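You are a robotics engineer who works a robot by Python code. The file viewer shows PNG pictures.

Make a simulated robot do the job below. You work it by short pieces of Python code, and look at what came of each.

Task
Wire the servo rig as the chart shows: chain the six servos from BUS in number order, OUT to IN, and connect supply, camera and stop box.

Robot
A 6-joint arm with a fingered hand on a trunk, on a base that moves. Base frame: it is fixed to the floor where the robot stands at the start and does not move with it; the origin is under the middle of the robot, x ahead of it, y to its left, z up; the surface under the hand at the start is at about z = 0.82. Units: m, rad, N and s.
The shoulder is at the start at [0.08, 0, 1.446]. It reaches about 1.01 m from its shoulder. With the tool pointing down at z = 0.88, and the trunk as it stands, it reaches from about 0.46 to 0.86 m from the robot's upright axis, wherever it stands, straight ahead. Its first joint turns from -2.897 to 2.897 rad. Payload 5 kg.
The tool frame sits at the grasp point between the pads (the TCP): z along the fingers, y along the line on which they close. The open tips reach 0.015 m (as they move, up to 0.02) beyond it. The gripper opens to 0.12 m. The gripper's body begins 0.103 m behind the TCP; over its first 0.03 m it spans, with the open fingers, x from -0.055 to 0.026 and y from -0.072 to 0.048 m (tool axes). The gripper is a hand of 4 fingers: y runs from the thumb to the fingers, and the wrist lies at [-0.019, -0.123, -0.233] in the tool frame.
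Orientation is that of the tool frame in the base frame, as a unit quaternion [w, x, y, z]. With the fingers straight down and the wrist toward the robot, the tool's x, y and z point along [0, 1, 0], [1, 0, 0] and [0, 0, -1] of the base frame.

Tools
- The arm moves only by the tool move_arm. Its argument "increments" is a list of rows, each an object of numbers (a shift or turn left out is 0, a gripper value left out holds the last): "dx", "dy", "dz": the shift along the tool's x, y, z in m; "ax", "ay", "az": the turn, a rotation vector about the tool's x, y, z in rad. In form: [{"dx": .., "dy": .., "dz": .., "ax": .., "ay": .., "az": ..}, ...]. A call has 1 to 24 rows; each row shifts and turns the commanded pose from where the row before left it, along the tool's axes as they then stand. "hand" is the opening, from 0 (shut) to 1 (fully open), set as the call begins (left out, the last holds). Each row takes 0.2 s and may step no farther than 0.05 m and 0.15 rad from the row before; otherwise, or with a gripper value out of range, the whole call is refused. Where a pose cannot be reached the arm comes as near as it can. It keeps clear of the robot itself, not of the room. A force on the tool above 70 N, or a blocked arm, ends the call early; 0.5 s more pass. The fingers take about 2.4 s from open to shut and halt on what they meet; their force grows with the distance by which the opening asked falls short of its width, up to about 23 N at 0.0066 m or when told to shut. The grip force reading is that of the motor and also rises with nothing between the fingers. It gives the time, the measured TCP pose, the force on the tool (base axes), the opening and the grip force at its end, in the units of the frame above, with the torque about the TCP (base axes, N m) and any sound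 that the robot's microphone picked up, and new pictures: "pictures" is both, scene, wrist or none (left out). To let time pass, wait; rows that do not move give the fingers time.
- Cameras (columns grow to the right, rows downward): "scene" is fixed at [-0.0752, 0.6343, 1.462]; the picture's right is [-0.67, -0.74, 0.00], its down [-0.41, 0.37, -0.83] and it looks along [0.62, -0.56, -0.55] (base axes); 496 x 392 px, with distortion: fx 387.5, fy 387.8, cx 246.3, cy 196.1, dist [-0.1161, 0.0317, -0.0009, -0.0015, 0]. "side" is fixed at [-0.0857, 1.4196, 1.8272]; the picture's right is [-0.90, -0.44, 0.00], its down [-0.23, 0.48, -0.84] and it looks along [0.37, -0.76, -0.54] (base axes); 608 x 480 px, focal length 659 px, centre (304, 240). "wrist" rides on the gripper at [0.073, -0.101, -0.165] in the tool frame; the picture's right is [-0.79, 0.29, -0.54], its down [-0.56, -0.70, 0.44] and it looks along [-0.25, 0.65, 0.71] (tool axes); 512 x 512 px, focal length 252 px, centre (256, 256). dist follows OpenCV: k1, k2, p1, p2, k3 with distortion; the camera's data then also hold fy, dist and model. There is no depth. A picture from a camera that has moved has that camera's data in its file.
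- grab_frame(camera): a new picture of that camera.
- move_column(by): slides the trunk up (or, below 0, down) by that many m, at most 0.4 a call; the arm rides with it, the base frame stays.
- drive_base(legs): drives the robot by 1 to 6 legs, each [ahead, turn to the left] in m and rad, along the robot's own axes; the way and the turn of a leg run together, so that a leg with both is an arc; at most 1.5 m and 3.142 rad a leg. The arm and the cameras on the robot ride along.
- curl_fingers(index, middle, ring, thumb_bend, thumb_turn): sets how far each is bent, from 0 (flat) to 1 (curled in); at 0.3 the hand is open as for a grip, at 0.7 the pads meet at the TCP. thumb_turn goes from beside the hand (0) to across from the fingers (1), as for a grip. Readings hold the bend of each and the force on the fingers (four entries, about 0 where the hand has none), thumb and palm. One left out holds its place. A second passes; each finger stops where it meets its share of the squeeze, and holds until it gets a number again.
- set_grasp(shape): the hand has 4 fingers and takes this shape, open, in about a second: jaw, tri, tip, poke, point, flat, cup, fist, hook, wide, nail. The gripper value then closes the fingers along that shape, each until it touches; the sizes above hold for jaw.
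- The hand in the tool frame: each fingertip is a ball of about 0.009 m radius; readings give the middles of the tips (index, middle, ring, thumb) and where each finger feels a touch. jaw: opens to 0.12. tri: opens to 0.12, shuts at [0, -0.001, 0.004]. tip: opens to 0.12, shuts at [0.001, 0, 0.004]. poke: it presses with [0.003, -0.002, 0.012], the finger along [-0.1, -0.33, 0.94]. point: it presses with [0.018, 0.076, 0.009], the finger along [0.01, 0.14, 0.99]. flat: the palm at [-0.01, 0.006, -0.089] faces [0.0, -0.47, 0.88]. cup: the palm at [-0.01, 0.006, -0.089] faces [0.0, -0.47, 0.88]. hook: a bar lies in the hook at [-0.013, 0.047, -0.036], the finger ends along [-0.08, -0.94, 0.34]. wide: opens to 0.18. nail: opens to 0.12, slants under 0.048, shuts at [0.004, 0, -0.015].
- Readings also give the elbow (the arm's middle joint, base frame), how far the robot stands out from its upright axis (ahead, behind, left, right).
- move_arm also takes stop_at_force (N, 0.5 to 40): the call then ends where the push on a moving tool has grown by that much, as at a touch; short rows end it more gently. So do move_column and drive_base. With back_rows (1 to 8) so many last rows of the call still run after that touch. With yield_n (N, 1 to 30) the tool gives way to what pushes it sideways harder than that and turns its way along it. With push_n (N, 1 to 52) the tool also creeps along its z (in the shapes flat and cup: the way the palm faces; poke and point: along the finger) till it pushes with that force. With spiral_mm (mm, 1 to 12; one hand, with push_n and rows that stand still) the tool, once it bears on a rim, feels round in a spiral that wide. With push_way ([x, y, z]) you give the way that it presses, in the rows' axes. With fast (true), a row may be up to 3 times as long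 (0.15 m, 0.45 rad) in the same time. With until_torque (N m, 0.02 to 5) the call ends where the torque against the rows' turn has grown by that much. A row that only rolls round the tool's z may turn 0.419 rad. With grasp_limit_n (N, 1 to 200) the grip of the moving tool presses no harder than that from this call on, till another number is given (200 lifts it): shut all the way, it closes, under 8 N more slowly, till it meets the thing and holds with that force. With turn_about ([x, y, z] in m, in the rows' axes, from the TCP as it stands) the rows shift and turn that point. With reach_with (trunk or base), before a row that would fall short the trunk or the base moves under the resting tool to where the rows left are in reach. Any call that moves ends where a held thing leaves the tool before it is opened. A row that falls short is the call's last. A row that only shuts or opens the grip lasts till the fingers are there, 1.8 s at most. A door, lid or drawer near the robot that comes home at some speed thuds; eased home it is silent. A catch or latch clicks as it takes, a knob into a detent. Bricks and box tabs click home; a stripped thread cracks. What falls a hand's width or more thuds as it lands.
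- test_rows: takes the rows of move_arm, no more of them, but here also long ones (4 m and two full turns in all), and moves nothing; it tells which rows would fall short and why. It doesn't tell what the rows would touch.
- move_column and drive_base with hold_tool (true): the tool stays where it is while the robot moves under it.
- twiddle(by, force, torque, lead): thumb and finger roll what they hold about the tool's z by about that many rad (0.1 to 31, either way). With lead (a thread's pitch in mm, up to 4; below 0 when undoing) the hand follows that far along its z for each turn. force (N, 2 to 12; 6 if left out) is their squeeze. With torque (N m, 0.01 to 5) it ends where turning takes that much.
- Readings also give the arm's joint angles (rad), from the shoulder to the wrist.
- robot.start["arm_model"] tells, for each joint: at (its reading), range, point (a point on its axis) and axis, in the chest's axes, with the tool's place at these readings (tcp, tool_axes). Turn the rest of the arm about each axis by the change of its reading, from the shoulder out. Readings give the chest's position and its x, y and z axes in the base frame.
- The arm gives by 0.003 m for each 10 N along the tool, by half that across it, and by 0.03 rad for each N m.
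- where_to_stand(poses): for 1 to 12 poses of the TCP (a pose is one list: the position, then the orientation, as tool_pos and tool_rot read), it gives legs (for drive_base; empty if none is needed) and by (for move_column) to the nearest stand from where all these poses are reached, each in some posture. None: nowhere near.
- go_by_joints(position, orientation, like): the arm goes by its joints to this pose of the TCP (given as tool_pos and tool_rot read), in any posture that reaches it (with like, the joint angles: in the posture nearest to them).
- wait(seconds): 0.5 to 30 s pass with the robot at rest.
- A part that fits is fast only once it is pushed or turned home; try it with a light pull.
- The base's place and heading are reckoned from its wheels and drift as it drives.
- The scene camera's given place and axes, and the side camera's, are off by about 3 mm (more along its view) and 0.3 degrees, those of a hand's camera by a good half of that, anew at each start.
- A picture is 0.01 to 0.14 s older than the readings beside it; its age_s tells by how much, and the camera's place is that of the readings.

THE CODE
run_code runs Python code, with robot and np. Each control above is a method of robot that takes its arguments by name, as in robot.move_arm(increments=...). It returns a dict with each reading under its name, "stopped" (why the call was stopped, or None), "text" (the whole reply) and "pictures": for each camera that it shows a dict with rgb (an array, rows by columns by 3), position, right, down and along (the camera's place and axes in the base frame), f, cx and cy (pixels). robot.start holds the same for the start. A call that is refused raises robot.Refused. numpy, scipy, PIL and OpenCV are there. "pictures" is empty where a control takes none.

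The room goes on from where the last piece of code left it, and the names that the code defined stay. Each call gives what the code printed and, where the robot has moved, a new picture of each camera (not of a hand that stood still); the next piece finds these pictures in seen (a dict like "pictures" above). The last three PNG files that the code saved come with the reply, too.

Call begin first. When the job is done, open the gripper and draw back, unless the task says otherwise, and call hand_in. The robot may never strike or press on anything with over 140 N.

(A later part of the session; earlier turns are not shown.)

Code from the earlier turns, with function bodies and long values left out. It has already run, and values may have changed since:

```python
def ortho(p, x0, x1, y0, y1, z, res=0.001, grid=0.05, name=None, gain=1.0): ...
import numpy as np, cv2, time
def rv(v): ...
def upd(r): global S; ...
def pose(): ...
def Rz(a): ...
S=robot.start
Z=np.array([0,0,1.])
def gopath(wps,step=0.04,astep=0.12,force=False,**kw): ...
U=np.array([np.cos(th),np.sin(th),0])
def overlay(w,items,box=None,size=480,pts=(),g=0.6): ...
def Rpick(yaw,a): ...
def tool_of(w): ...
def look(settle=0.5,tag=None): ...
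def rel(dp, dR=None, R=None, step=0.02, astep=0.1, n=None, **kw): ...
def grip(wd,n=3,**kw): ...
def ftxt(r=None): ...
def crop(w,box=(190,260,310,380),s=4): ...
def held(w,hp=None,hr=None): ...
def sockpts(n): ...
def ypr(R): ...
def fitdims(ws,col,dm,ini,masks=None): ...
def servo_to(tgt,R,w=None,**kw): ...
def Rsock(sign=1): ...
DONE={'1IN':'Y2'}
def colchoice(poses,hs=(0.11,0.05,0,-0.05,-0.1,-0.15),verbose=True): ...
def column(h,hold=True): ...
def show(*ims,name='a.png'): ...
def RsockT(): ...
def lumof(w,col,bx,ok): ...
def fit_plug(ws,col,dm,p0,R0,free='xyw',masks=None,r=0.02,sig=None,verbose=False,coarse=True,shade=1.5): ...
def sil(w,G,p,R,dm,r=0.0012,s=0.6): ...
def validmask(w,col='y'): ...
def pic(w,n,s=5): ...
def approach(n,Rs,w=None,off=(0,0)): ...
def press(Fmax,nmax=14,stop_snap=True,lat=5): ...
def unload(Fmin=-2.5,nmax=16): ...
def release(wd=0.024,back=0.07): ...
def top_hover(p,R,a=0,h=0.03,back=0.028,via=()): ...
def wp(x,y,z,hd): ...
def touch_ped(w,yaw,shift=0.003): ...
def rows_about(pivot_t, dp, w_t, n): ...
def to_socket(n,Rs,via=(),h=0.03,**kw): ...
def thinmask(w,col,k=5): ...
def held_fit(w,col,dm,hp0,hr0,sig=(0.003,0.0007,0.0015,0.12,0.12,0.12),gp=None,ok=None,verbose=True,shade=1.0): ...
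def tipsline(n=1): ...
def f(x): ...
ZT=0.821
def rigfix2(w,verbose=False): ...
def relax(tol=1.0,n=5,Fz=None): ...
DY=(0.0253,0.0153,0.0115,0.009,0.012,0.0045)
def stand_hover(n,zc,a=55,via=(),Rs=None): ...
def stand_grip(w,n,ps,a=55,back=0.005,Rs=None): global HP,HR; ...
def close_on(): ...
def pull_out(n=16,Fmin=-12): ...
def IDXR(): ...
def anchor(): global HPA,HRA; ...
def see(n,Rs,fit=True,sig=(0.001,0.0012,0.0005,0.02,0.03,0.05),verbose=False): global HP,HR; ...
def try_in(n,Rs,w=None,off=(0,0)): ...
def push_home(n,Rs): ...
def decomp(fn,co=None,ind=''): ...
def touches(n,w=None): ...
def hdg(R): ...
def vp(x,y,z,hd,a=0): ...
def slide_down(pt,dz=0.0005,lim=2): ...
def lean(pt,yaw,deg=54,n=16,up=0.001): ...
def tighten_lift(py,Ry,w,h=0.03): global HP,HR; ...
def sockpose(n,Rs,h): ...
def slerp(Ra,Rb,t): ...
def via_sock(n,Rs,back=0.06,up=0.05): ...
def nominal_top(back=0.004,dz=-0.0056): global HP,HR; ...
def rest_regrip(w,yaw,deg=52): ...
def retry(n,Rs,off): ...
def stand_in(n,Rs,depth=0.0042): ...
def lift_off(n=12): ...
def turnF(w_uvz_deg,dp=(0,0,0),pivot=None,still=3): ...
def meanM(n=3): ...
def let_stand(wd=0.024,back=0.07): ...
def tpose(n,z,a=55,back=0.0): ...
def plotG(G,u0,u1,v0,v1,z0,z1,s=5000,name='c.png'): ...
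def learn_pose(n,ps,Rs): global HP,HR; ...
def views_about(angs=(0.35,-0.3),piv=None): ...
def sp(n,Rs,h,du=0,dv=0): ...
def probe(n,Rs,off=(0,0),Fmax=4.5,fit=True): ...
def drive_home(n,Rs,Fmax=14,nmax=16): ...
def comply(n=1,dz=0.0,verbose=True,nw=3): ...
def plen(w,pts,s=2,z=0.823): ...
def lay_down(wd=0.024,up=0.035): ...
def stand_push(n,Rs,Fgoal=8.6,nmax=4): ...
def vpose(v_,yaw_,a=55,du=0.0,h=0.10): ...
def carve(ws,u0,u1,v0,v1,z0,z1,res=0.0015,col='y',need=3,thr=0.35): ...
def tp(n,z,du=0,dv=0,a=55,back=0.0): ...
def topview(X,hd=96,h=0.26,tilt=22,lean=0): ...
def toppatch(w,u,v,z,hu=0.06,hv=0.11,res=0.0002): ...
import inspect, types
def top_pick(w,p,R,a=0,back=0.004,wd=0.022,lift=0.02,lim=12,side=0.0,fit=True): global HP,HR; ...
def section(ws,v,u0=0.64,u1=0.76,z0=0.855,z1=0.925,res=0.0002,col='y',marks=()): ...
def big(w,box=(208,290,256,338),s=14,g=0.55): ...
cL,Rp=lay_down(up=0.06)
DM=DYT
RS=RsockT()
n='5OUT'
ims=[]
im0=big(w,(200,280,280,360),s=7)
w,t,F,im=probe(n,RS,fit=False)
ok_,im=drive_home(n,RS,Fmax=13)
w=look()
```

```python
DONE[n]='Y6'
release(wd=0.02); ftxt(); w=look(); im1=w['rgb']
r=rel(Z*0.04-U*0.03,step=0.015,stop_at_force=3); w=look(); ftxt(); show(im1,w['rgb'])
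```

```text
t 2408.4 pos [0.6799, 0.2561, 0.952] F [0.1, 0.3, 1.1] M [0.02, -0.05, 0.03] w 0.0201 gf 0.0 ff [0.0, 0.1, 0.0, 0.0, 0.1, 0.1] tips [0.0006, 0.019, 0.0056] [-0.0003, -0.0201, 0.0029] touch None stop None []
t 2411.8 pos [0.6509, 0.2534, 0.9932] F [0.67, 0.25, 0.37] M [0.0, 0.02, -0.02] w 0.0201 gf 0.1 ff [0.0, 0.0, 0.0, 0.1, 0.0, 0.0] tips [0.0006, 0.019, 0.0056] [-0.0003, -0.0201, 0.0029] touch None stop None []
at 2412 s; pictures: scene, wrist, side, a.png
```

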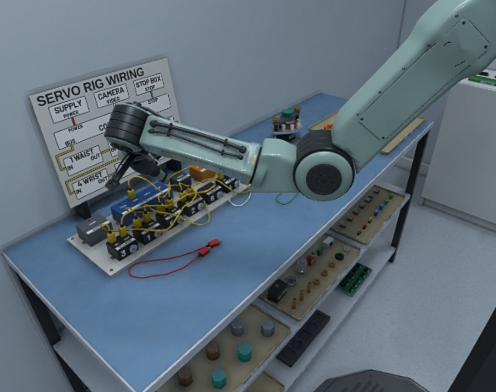

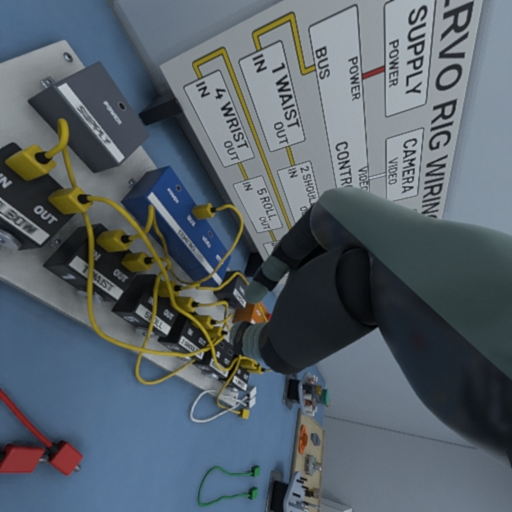

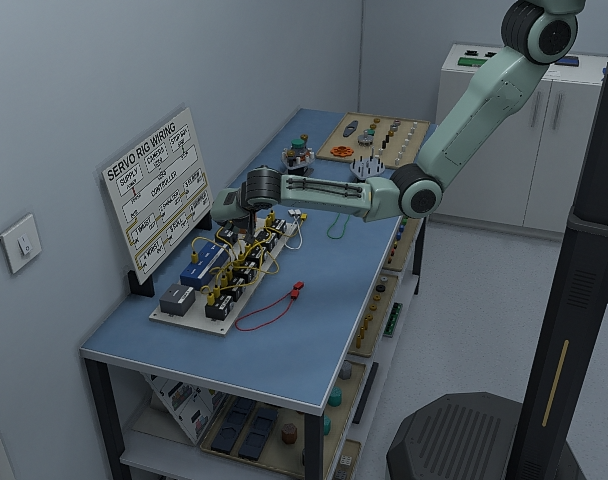

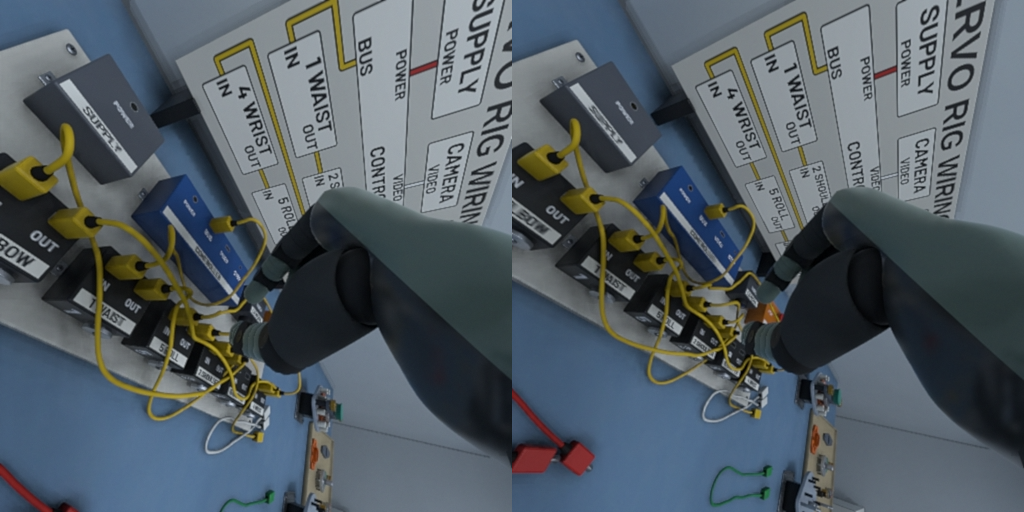

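```python
DM=DY; RS=Rsock(); COL='y'; GLIM=14
grip(0.024)
p,R=pose(); pe,Re=vp(0.66,-0.17,0.92,80)
gopath([(np.array([0.62,0.08,1.01]),slerp(R,Re,0.5)),(pe+Z*0.05,Re),(pe,Re)],step=0.03)
w=look(); im=ortho(w,0.55,0.82,-0.22,0.12,0.824,res=0.0003,name='a.png')
```

```text
at 2417 s; pictures: scene, wrist, side, a.png
```

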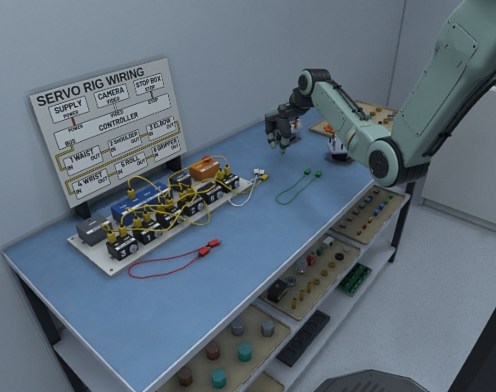

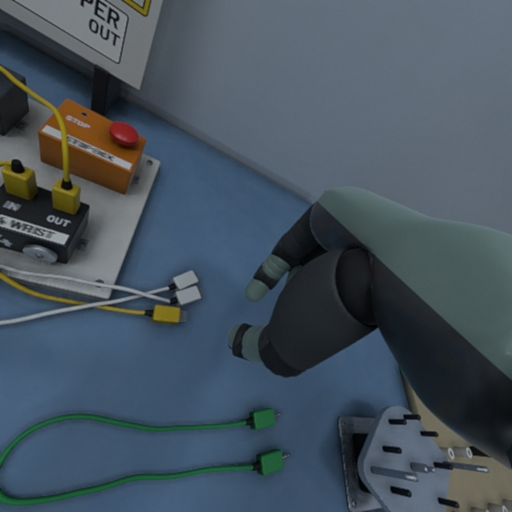

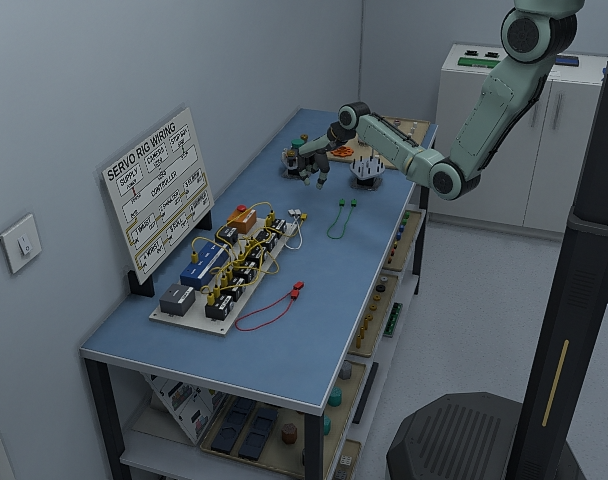

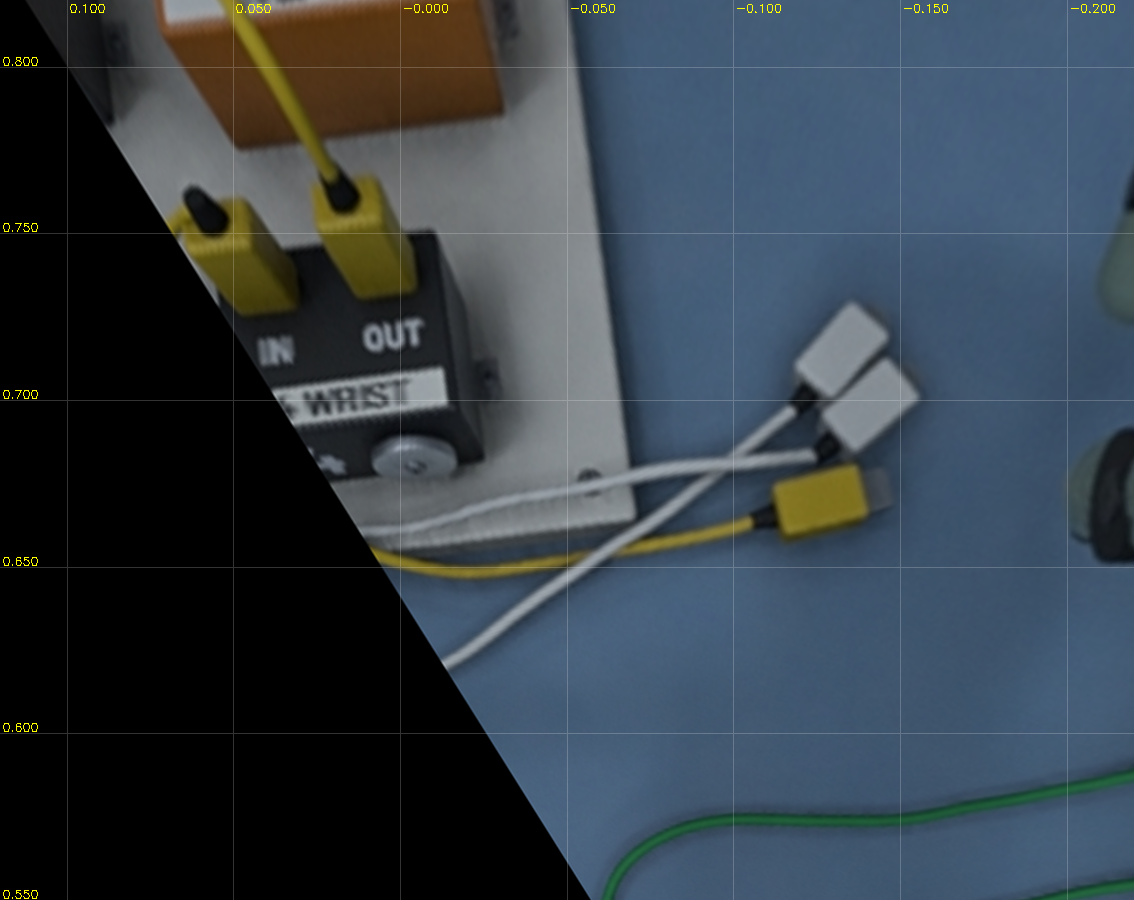

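```python
gopath([vp(0.69,-0.17,0.875,80)],step=0.02); w=look()
im=ortho(w,0.64,0.76,-0.19,-0.06,0.8325,res=0.00015,grid=0.01,name='a.png')
```

```text
at 2419 s; pictures: scene, wrist, side, a.png
```

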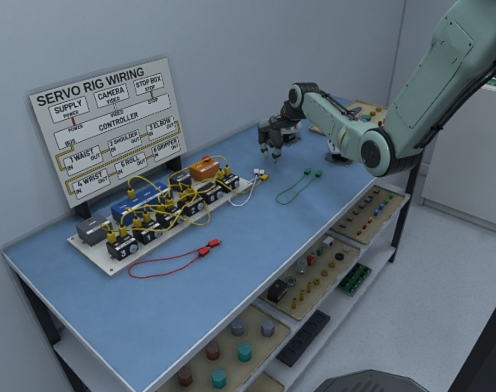

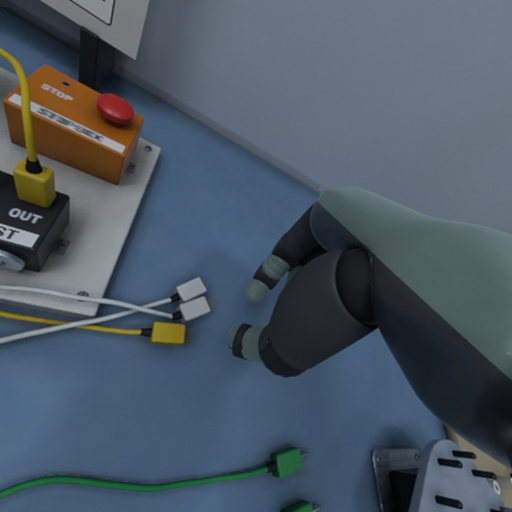

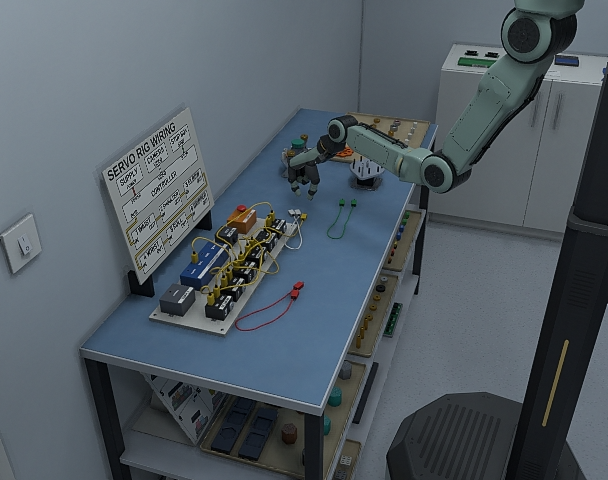

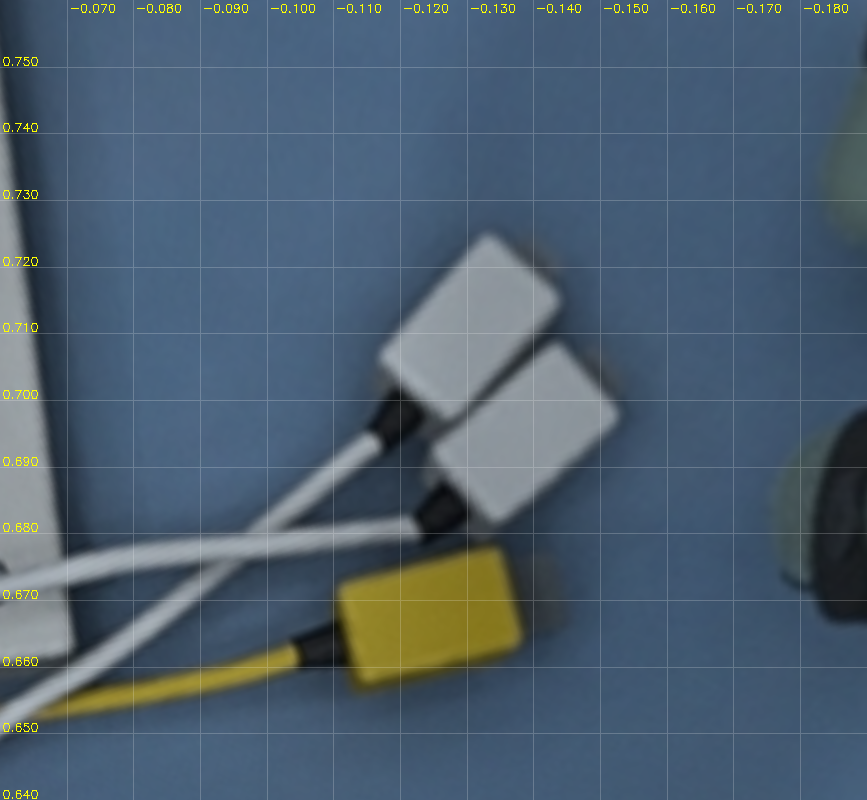

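```python
grip(0.010); w=look()
Rd=Rpick(np.radians(41),0)@rv([np.radians(10),0,0]); tips=np.array(S['fingertips']); ti,tt=tips[0],tips[3]
print('z of tips rel',(Rd@ti)[2],(Rd@tt)[2], Rd@(tt-ti))
if (Rd@ti)[2]>(Rd@tt)[2]: Rd=Rpick(np.radians(41),0)@rv([np.radians(-10),0,0])
print('z of tips rel',(Rd@ti)[2],(Rd@tt)[2], Rd@(tt-ti))
cB=np.array([0.6955,-0.1395,0.8325])
gopath([(cB+Z*0.035-Rd@ti,Rd)],step=0.015); w=look(); servo_to(cB+Z*0.017-Rd@ti,Rd,w,step=0.005,stop_at_force=2); w=look()
r=rel([0,0,-0.010],step=0.001,stop_at_force=1.5); w=look(); ftxt(); p,R=tool_of(w); print('tip',p+R@ti-cB)
show(crop(w,(200,250,310,360),5))
```

```text
z of tips rel -0.007111765379794482 -0.0011665683006768842 [-0.0204  0.0209  0.0059]
z of tips rel -0.007111765379794482 -0.0011665683006768842 [-0.0204  0.0209  0.0059]
t 2427.2 pos [0.6846, -0.1321, 0.8512] F [-0.15, 0.19, 0.61] M [0.0, 0.02, 0.01] w 0.0093 gf 0.1 ff [0.4, 0.0, 0.0, 0.0, 0.1, 0.0] tips [0.0019, 0.0143, 0.0047] [0.0002, -0.0154, 0.0039] touch [[0.0055, 0.0159, 0.0159], None, None, None] stop None []
tip [ 0.0001 -0.0013  0.0112]
at 2427 s; pictures: scene, wrist, side, a.png
```

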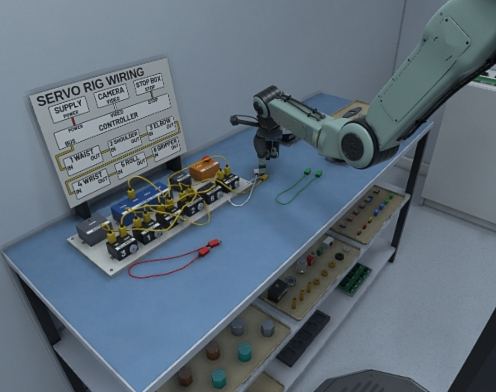

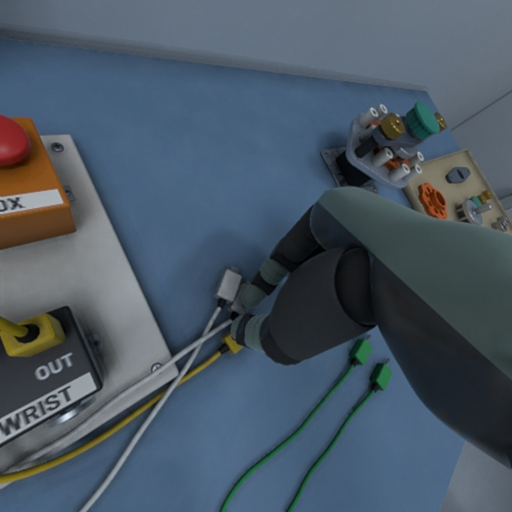

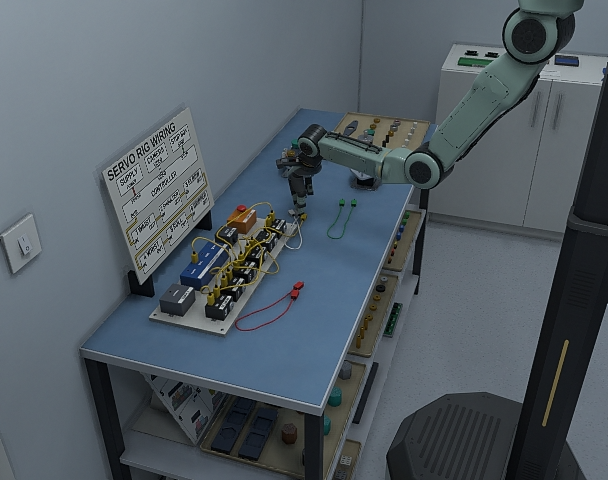

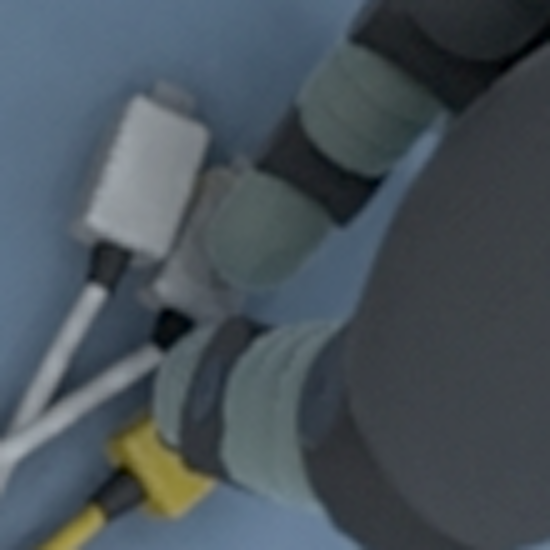

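```python
p,R=pose(); d=np.array([np.cos(np.radians(-62)),np.sin(np.radians(-62)),0])
dt=R.T@d*0.003; pw=R.T@(-Z)
r=upd(robot.move_arm(increments=[{}]*3+[dict(dx=dt[0],dy=dt[1],dz=dt[2])]*16,push_n=2.5,push_way=list(pw))); ftxt(); w=look(); im1=crop(w,(200,250,310,360),5)
rel(Z*0.04,step=0.01); w=look(); show(im1,crop(w,(170,250,280,360),5))
```

```text
t 2431.3 pos [0.7072, -0.1755, 0.8408] F [0.3, 0.0, -0.5] M [0.01, -0.01, 0.0] w 0.0105 gf 0.1 ff [0.0, 0.0, 0.1, 0.1, 0.0, 0.0] tips [0.0018, 0.0155, 0.0053] [0.0002, -0.0152, 0.0026] touch None stop None []
at 2433 s; pictures: scene, wrist, side, a.png
```

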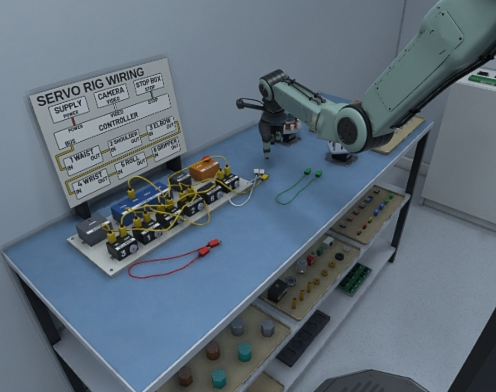

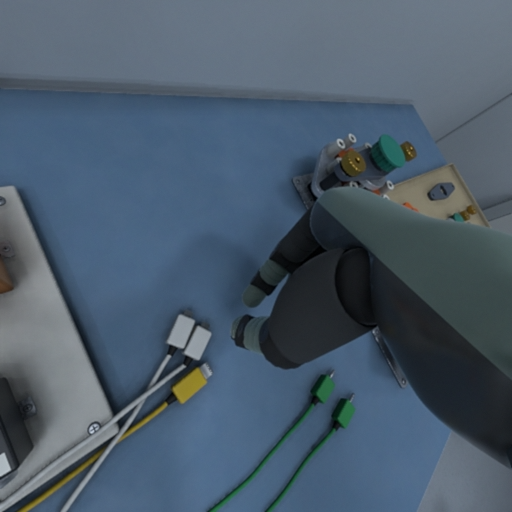

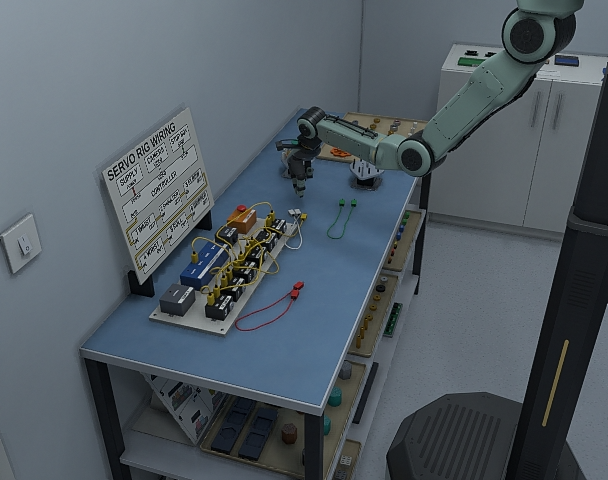

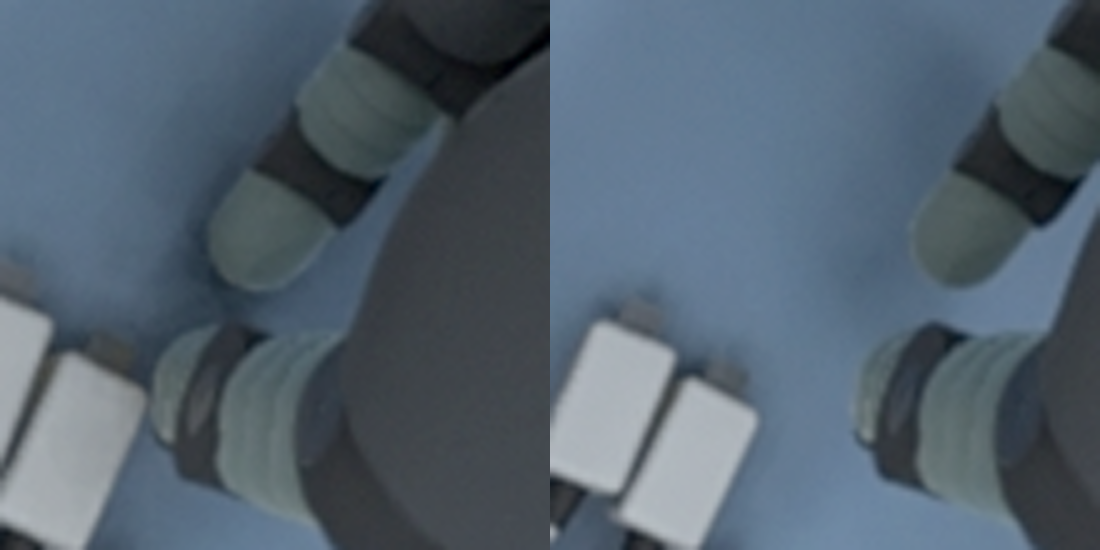

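```python
Rd=Rpick(np.radians(45),0); tt=np.array(S['fingertips'][3]); ti=np.array(S['fingertips'][0])
Rd=Rd@rv([np.radians(-8),0,0]); print((Rd@ti)[2],(Rd@tt)[2])
mid=np.array([0.7118,-0.1437,ZT+0.013]); dd=np.array([0.707,-0.707,0]); nn=np.array([0.707,0.707,0])
P_=lambda a,b,z=0:(mid+dd*a*0.001+nn*b*0.001+Z*z-Rd@tt,Rd)
gopath([P_(26,-2,0.015)],step=0.01); w=look(); servo_to(P_(24,-2)[0],Rd,w,step=0.003,stop_at_force=2); w=look(); p,R=tool_of(w); print('thumb z',(p+R@tt)[2]-ZT)
off=pose()[0]-p; im1=crop(w,(170,260,290,380),4)
gopath([(P_(a,b)[0]+off,Rd) for a,b in ((13,-2),(12.5,9),(2,12),(-10,14))],step=0.003,stop_at_force=3); w=look(); ftxt(); im2=crop(w,(170,260,290,380),4)
rel(-nn*0.003+Z*0.002); rel(Z*0.04,step=0.01); gopath([vp(0.70,-0.175,0.875,80)],step=0.02); w=look(); show(im1,im2)
im=ortho(w,0.64,0.76,-0.19,-0.06,0.8325,res=0.00015,grid=0.01,name='b.png')
```

```text
-0.003091237699449308 -0.004690128113321077
thumb z 0.01282590721378618
t 2441.9 pos [0.7234, -0.1384, 0.8387] F [0.25, -0.22, 0.55] M [0.0, -0.02, -0.01] w 0.0079 gf 0.1 ff [0.1, 0.1, 0.0, 0.0, 0.2, 0.0] tips [0.0018, 0.0155, 0.0053] [0.0001, -0.0152, 0.0043] touch None stop None []
at 2446 s; pictures: scene, wrist, side, a.png, b.png
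```

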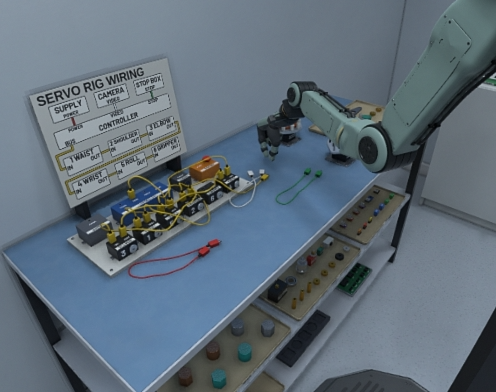

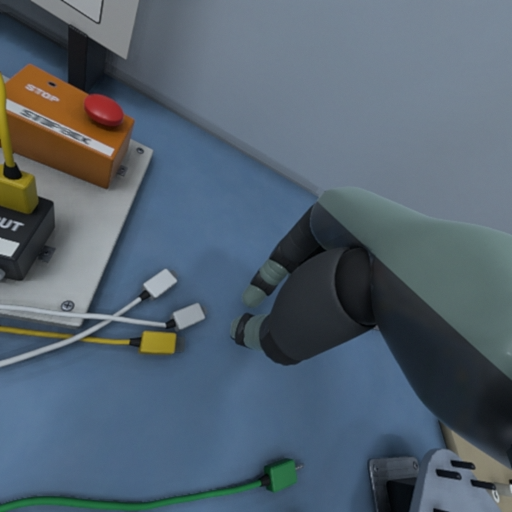

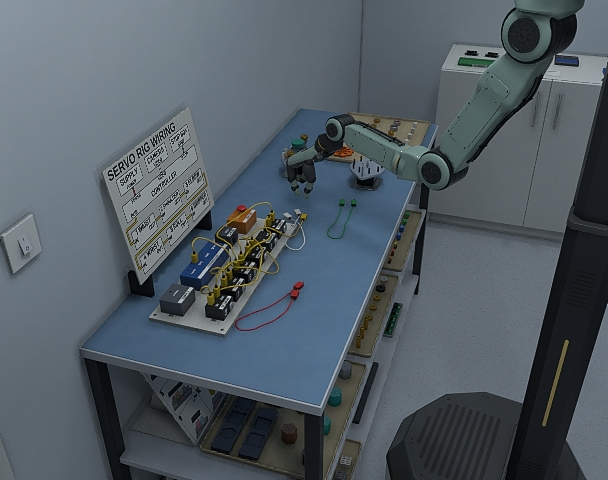

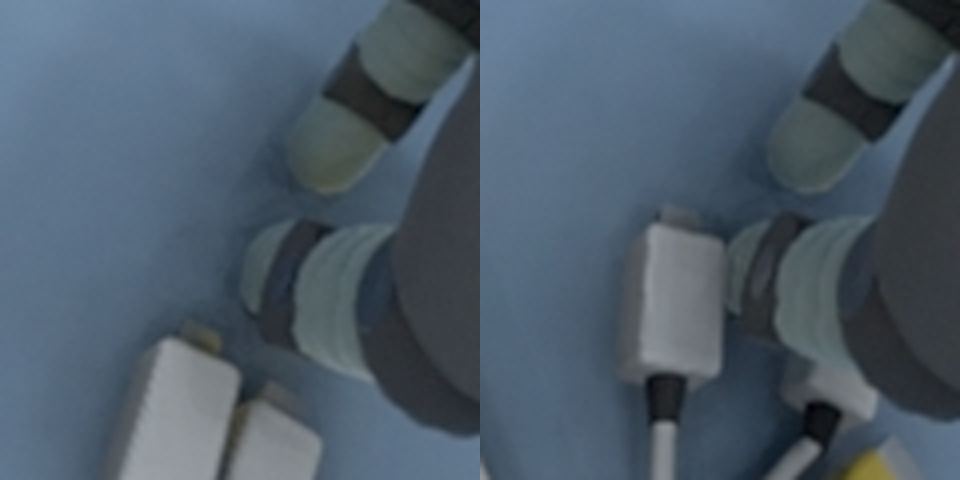

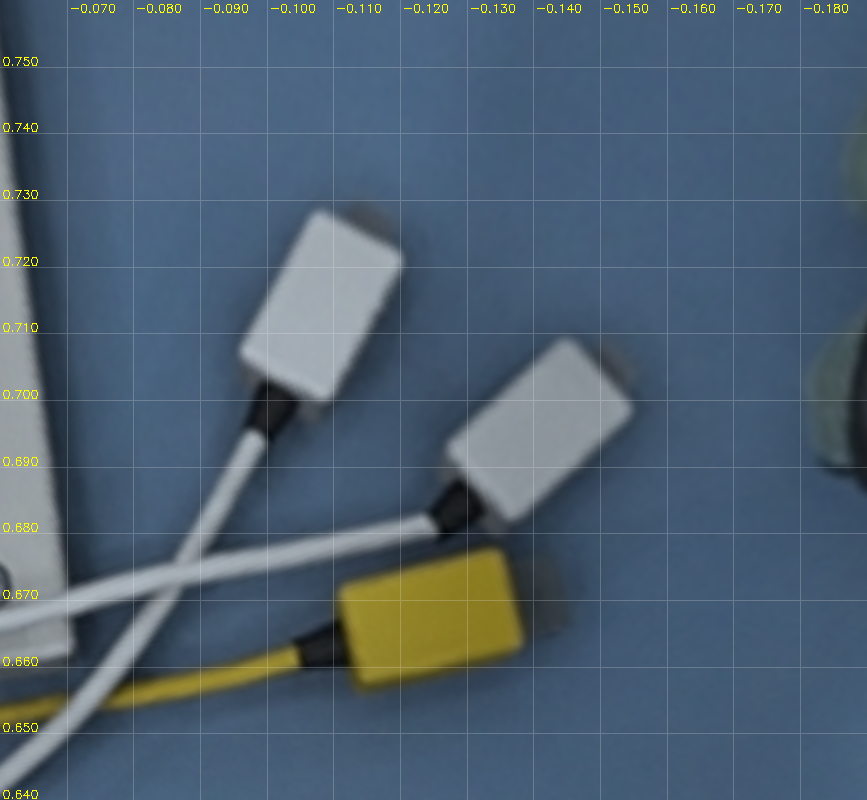

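```python
COL='w'; grip(0.022)
pWb,RWb,c=fit_plug([w],'w',DY,np.array([0.6957,-0.141,ZT+DY[2]/2]),Rz(np.radians(-49)),coarse=False); print(pWb,ypr(RWb),c)
pWa,RWa,c=fit_plug([w],'w',DY,np.array([0.714,-0.108,ZT+DY[2]/2]),Rz(np.radians(-28)),coarse=False); print(pWa,ypr(RWa),c)
print(colchoice([vp(0.696,-0.141,0.83,131),vp(0.765,-0.10,0.83,155),vp(0.714,-0.108,0.83,152)],hs=(0.03,-0.03,-0.08,-0.13)))
```

```text
[ 0.6963 -0.141   0.8267] [-47.0025  -0.       0.    ] 22.373134190820306
[ 0.7148 -0.1081  0.8267] [-27.1955  -0.       0.    ] 26.577322738068446
0.03 [ 0.48 -1.31 -0.27]
-0.03 [ 0.65 -0.62  0.38]
-0.08 [ 0.53 -0.05  0.46]
-0.13 [0.42 0.31 0.34]
-0.13
at 2451 s; pictures: scene, wrist, side
```

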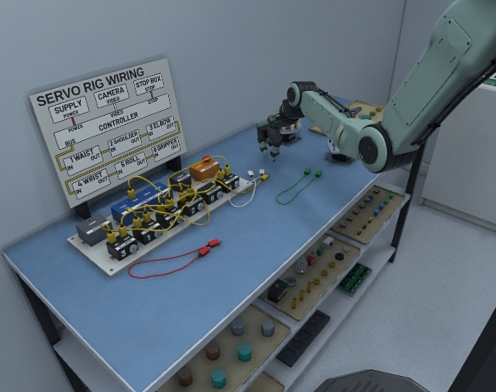

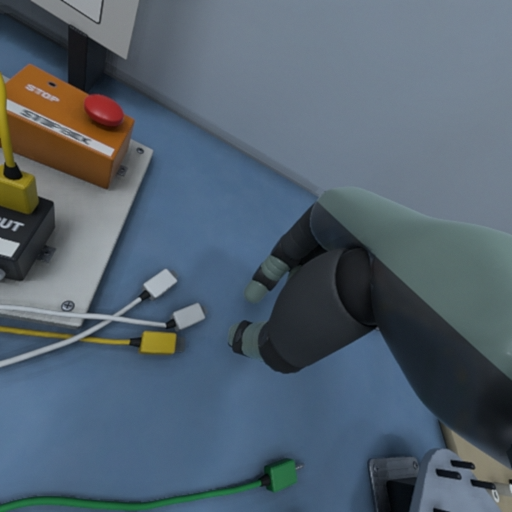

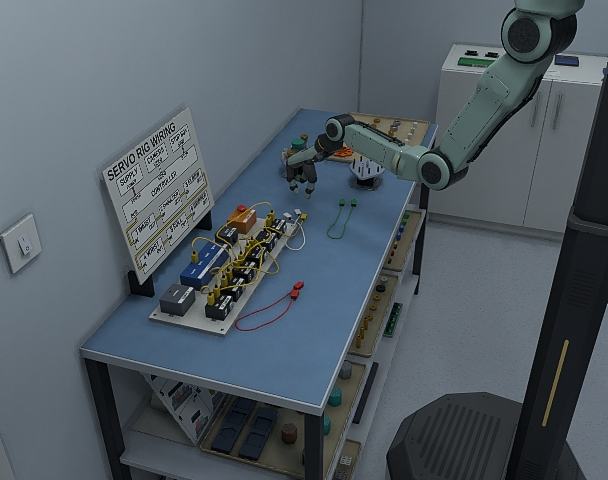

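```python
column(-0.13)
w,p1,R1,im0=top_hover(pWb,RWb@Rz(np.pi),back=0.03)
w,im=top_pick(w,p1,R1,back=0.002,wd=0.021,lift=0.022,fit=False); show(im0,im)
```

```text
plug [ 0.6967 -0.1406  0.8267] [133.9  -0.    0. ] moved 0.6 cost 95
plug centre from pinch [ 2.1 -0.7 -5.8] pinch height 11.6 ff [0.0, 0.1, 0.0, 0.0, 0.1, 0.0]
t 2469.3 pos [0.6972, -0.1437, 0.8565] F [0.36, 0.46, -0.36] M [0.0, 0.0, -0.01] w 0.0131 gf 12.2 ff [10.9, 0.1, 0.0, 0.0, 10.9, 0.0] tips [0.0021, 0.0158, 0.0053] [0.0002, -0.0124, 0.0029] touch [[0.0017, 0.0105, 0.0048], None, None, [-0.0002, -0.0061, 0.0032]] stop None []
at 2469 s; pictures: scene, wrist, side, a.png
```

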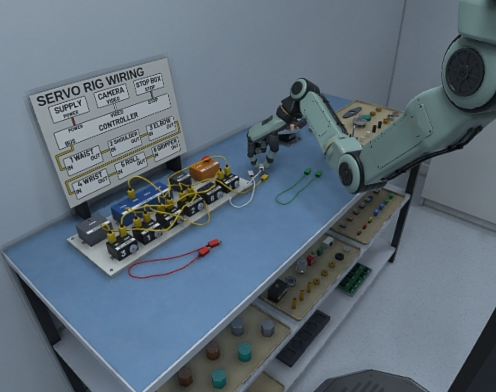

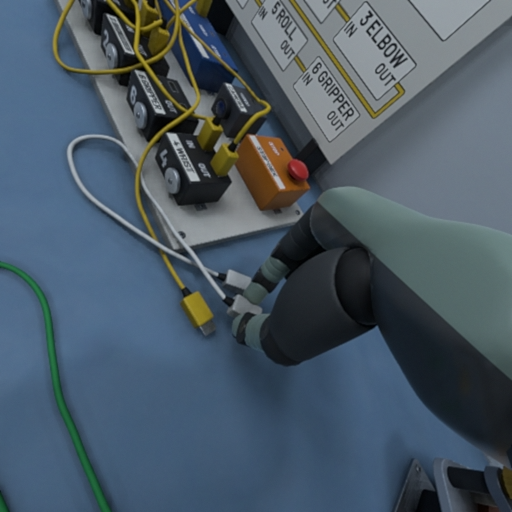

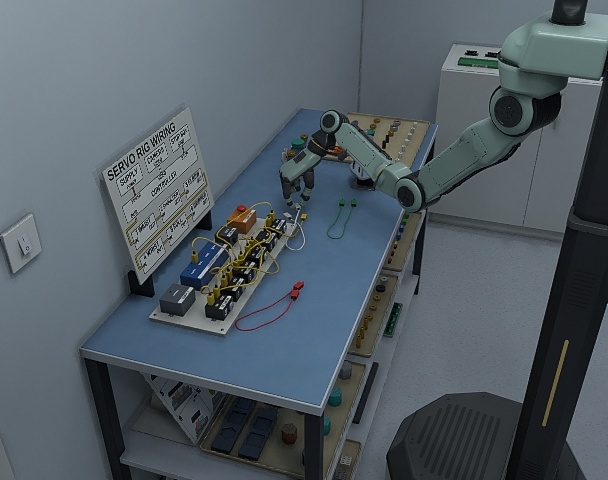

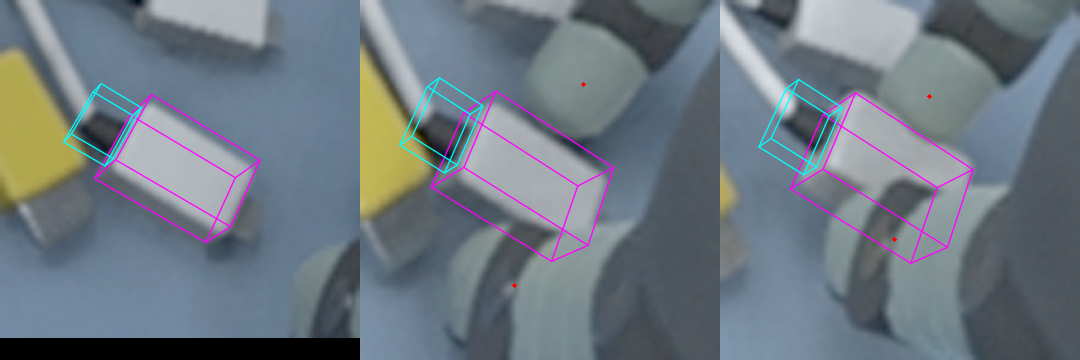

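```python
gopath([wp(0.725,-0.135,0.856,140),wp(0.765,-0.105,0.852,155)],step=0.01,astep=0.07)
cWb,Rp=lay_down(up=0.04); print(cWb,ypr(Rp@Rz(np.pi)))
gopath([vp(0.735,-0.135,0.872,145)],step=0.015); w=look()
im=ortho(w,0.62,0.80,-0.19,0.0,0.8325,res=0.0002,grid=0.01,name='b.png')
```

```text
STOPPED stopped in row 6: the held thing left the tool; the commanded pose is now the measured one
Traceback (most recent call last):
  File "code274", line 1, in <module>
    gopath([wp(0.725,-0.135,0.856,140),wp(0.765,-0.105,0.852,155)],step=0.01,astep=0.07)
    ~~~~~~^^^^^^^^^^^^^^^^^^^^^^^^^^^^^^^^^^^^^^^^^^^^^^^^^^^^^^^^^^^^^^^^^^^^^^^^^^^^^^
RuntimeError: stopped
at 2471 s; pictures: scene, wrist, side
```

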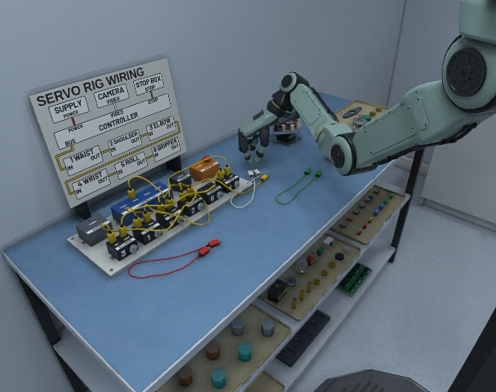

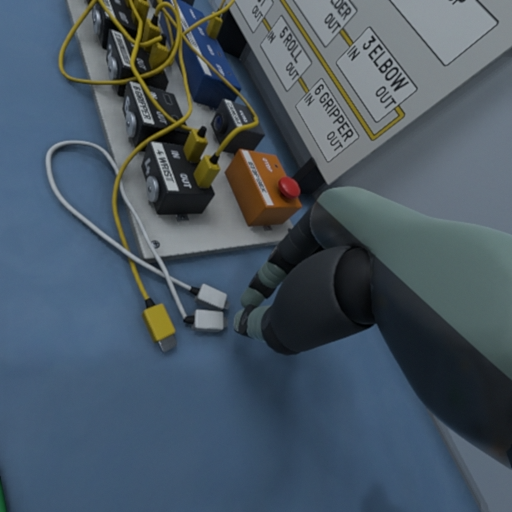

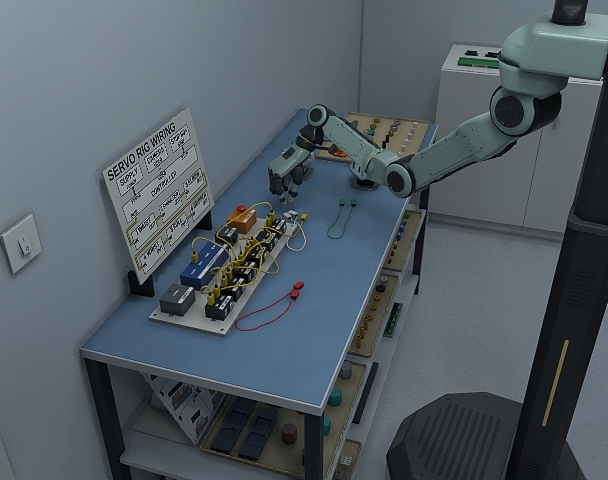

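```python
ftxt(); grip(0.022); WS=[]
for q_ in (vp(0.72,-0.15,0.865,135),vp(0.70,-0.17,0.862,90),vp(0.675,-0.155,0.862,45)):
    gopath([q_],step=0.015); w=look(); WS.append(w)
im=ortho(WS[1],0.64,0.76,-0.19,-0.06,0.8315,res=0.00015,grid=0.01,name='b.png')
show(*[crop(w_,(160,260,260,360),5) for w_ in WS]); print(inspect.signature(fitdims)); decomp(fitdims)
```

```text
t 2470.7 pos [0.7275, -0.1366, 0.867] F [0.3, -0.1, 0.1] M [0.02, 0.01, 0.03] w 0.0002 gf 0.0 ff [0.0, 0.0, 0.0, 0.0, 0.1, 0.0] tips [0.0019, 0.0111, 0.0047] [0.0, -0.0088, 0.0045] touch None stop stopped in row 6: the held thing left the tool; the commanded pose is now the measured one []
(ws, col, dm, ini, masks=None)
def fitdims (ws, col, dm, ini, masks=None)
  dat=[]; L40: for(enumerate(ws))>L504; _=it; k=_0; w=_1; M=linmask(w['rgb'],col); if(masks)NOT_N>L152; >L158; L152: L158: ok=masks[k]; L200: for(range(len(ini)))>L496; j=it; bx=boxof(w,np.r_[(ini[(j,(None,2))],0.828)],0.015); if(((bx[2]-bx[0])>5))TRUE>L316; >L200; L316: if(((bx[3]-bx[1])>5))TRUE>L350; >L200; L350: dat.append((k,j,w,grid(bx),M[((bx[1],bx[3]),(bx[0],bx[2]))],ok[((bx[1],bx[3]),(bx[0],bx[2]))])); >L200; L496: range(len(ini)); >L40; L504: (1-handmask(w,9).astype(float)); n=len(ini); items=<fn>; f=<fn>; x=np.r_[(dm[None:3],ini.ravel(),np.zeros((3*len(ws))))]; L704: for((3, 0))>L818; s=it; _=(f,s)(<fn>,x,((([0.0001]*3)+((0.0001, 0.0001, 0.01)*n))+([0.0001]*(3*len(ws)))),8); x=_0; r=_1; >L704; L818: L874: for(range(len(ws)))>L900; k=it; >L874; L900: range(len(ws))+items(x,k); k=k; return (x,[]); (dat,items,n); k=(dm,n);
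at 2478 s; pictures: scene, wrist, side, b.png, a.png
```

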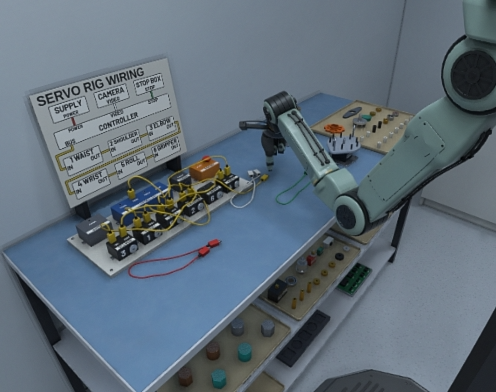

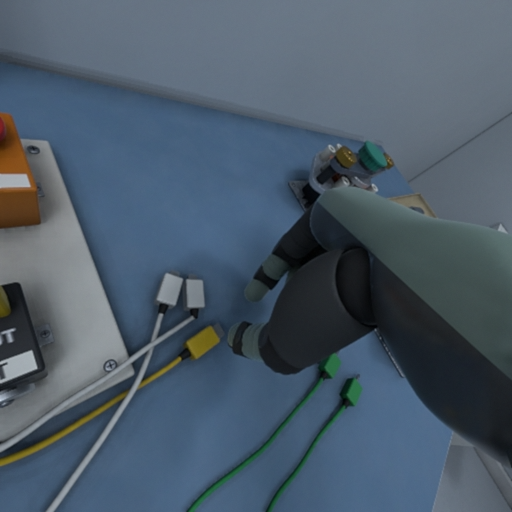

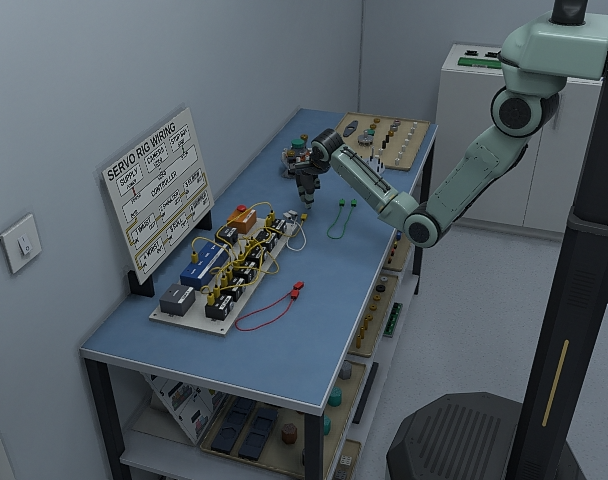

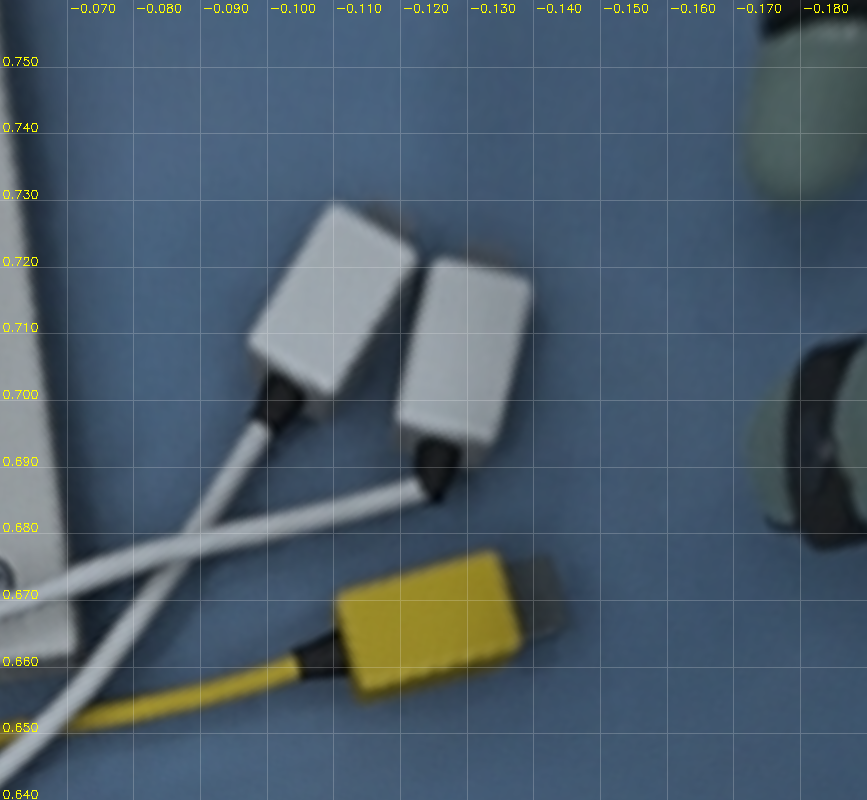

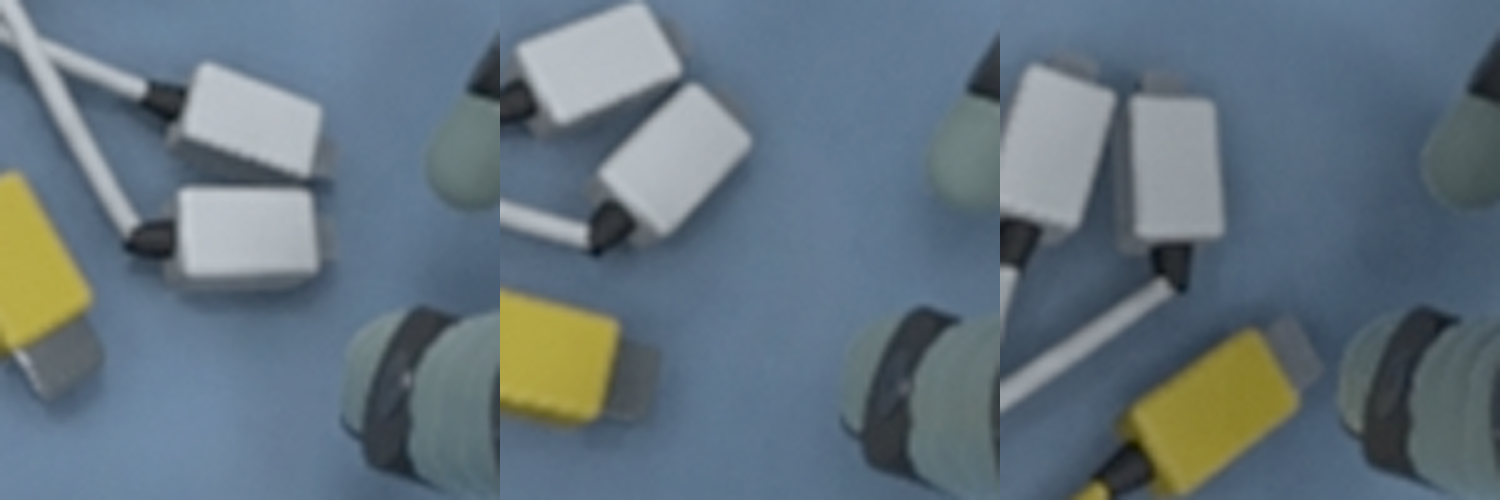

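```python
grip(0.045); gopath([vp(0.68,-0.15,0.868,100),vp(0.675,-0.145,0.865,150)],step=0.015); w=look()
Rd=Rpick(np.radians(150),0); ti=np.array(S['fingertips'][0]); tt=np.array(S['fingertips'][3]); print(Rd@ti,Rd@tt)
P_=lambda x,y,z=0:(np.array([x,y,ZT+0.0135+z])-Rd@ti,Rd)
servo_to(P_(0.6905,-0.1125,0.014)[0],Rd,w,step=0.01); w=look(); servo_to(P_(0.6905,-0.1125,0.012)[0],Rd,w,step=0.01); w=look(); im0=crop(w,(190,240,310,360),4)
servo_to(P_(0.6905,-0.1125)[0],Rd,w,step=0.002,stop_at_force=2); w=look(); p,R=tool_of(w); print('index',p+R@ti-[0,0,ZT]); ftxt(); im1=crop(w,(190,240,310,360),4)
show(im0,im1)
```

```text
[ 0.0153  0.0271 -0.0044] [-0.0166 -0.0272 -0.0037]
index [ 0.6901 -0.1127  0.0145]
t 2488.0 pos [0.6753, -0.1398, 0.8395] F [-0.18, 0.1, 0.31] M [-0.01, -0.01, 0.02] w 0.0429 gf 0.0 ff [0.1, 0.0, 0.1, 0.0, 0.0, 0.0] tips [0.0003, 0.0311, 0.0044] [0.0008, -0.0319, 0.0037] touch None stop None []
at 2488 s; pictures: scene, wrist, side, a.png
```

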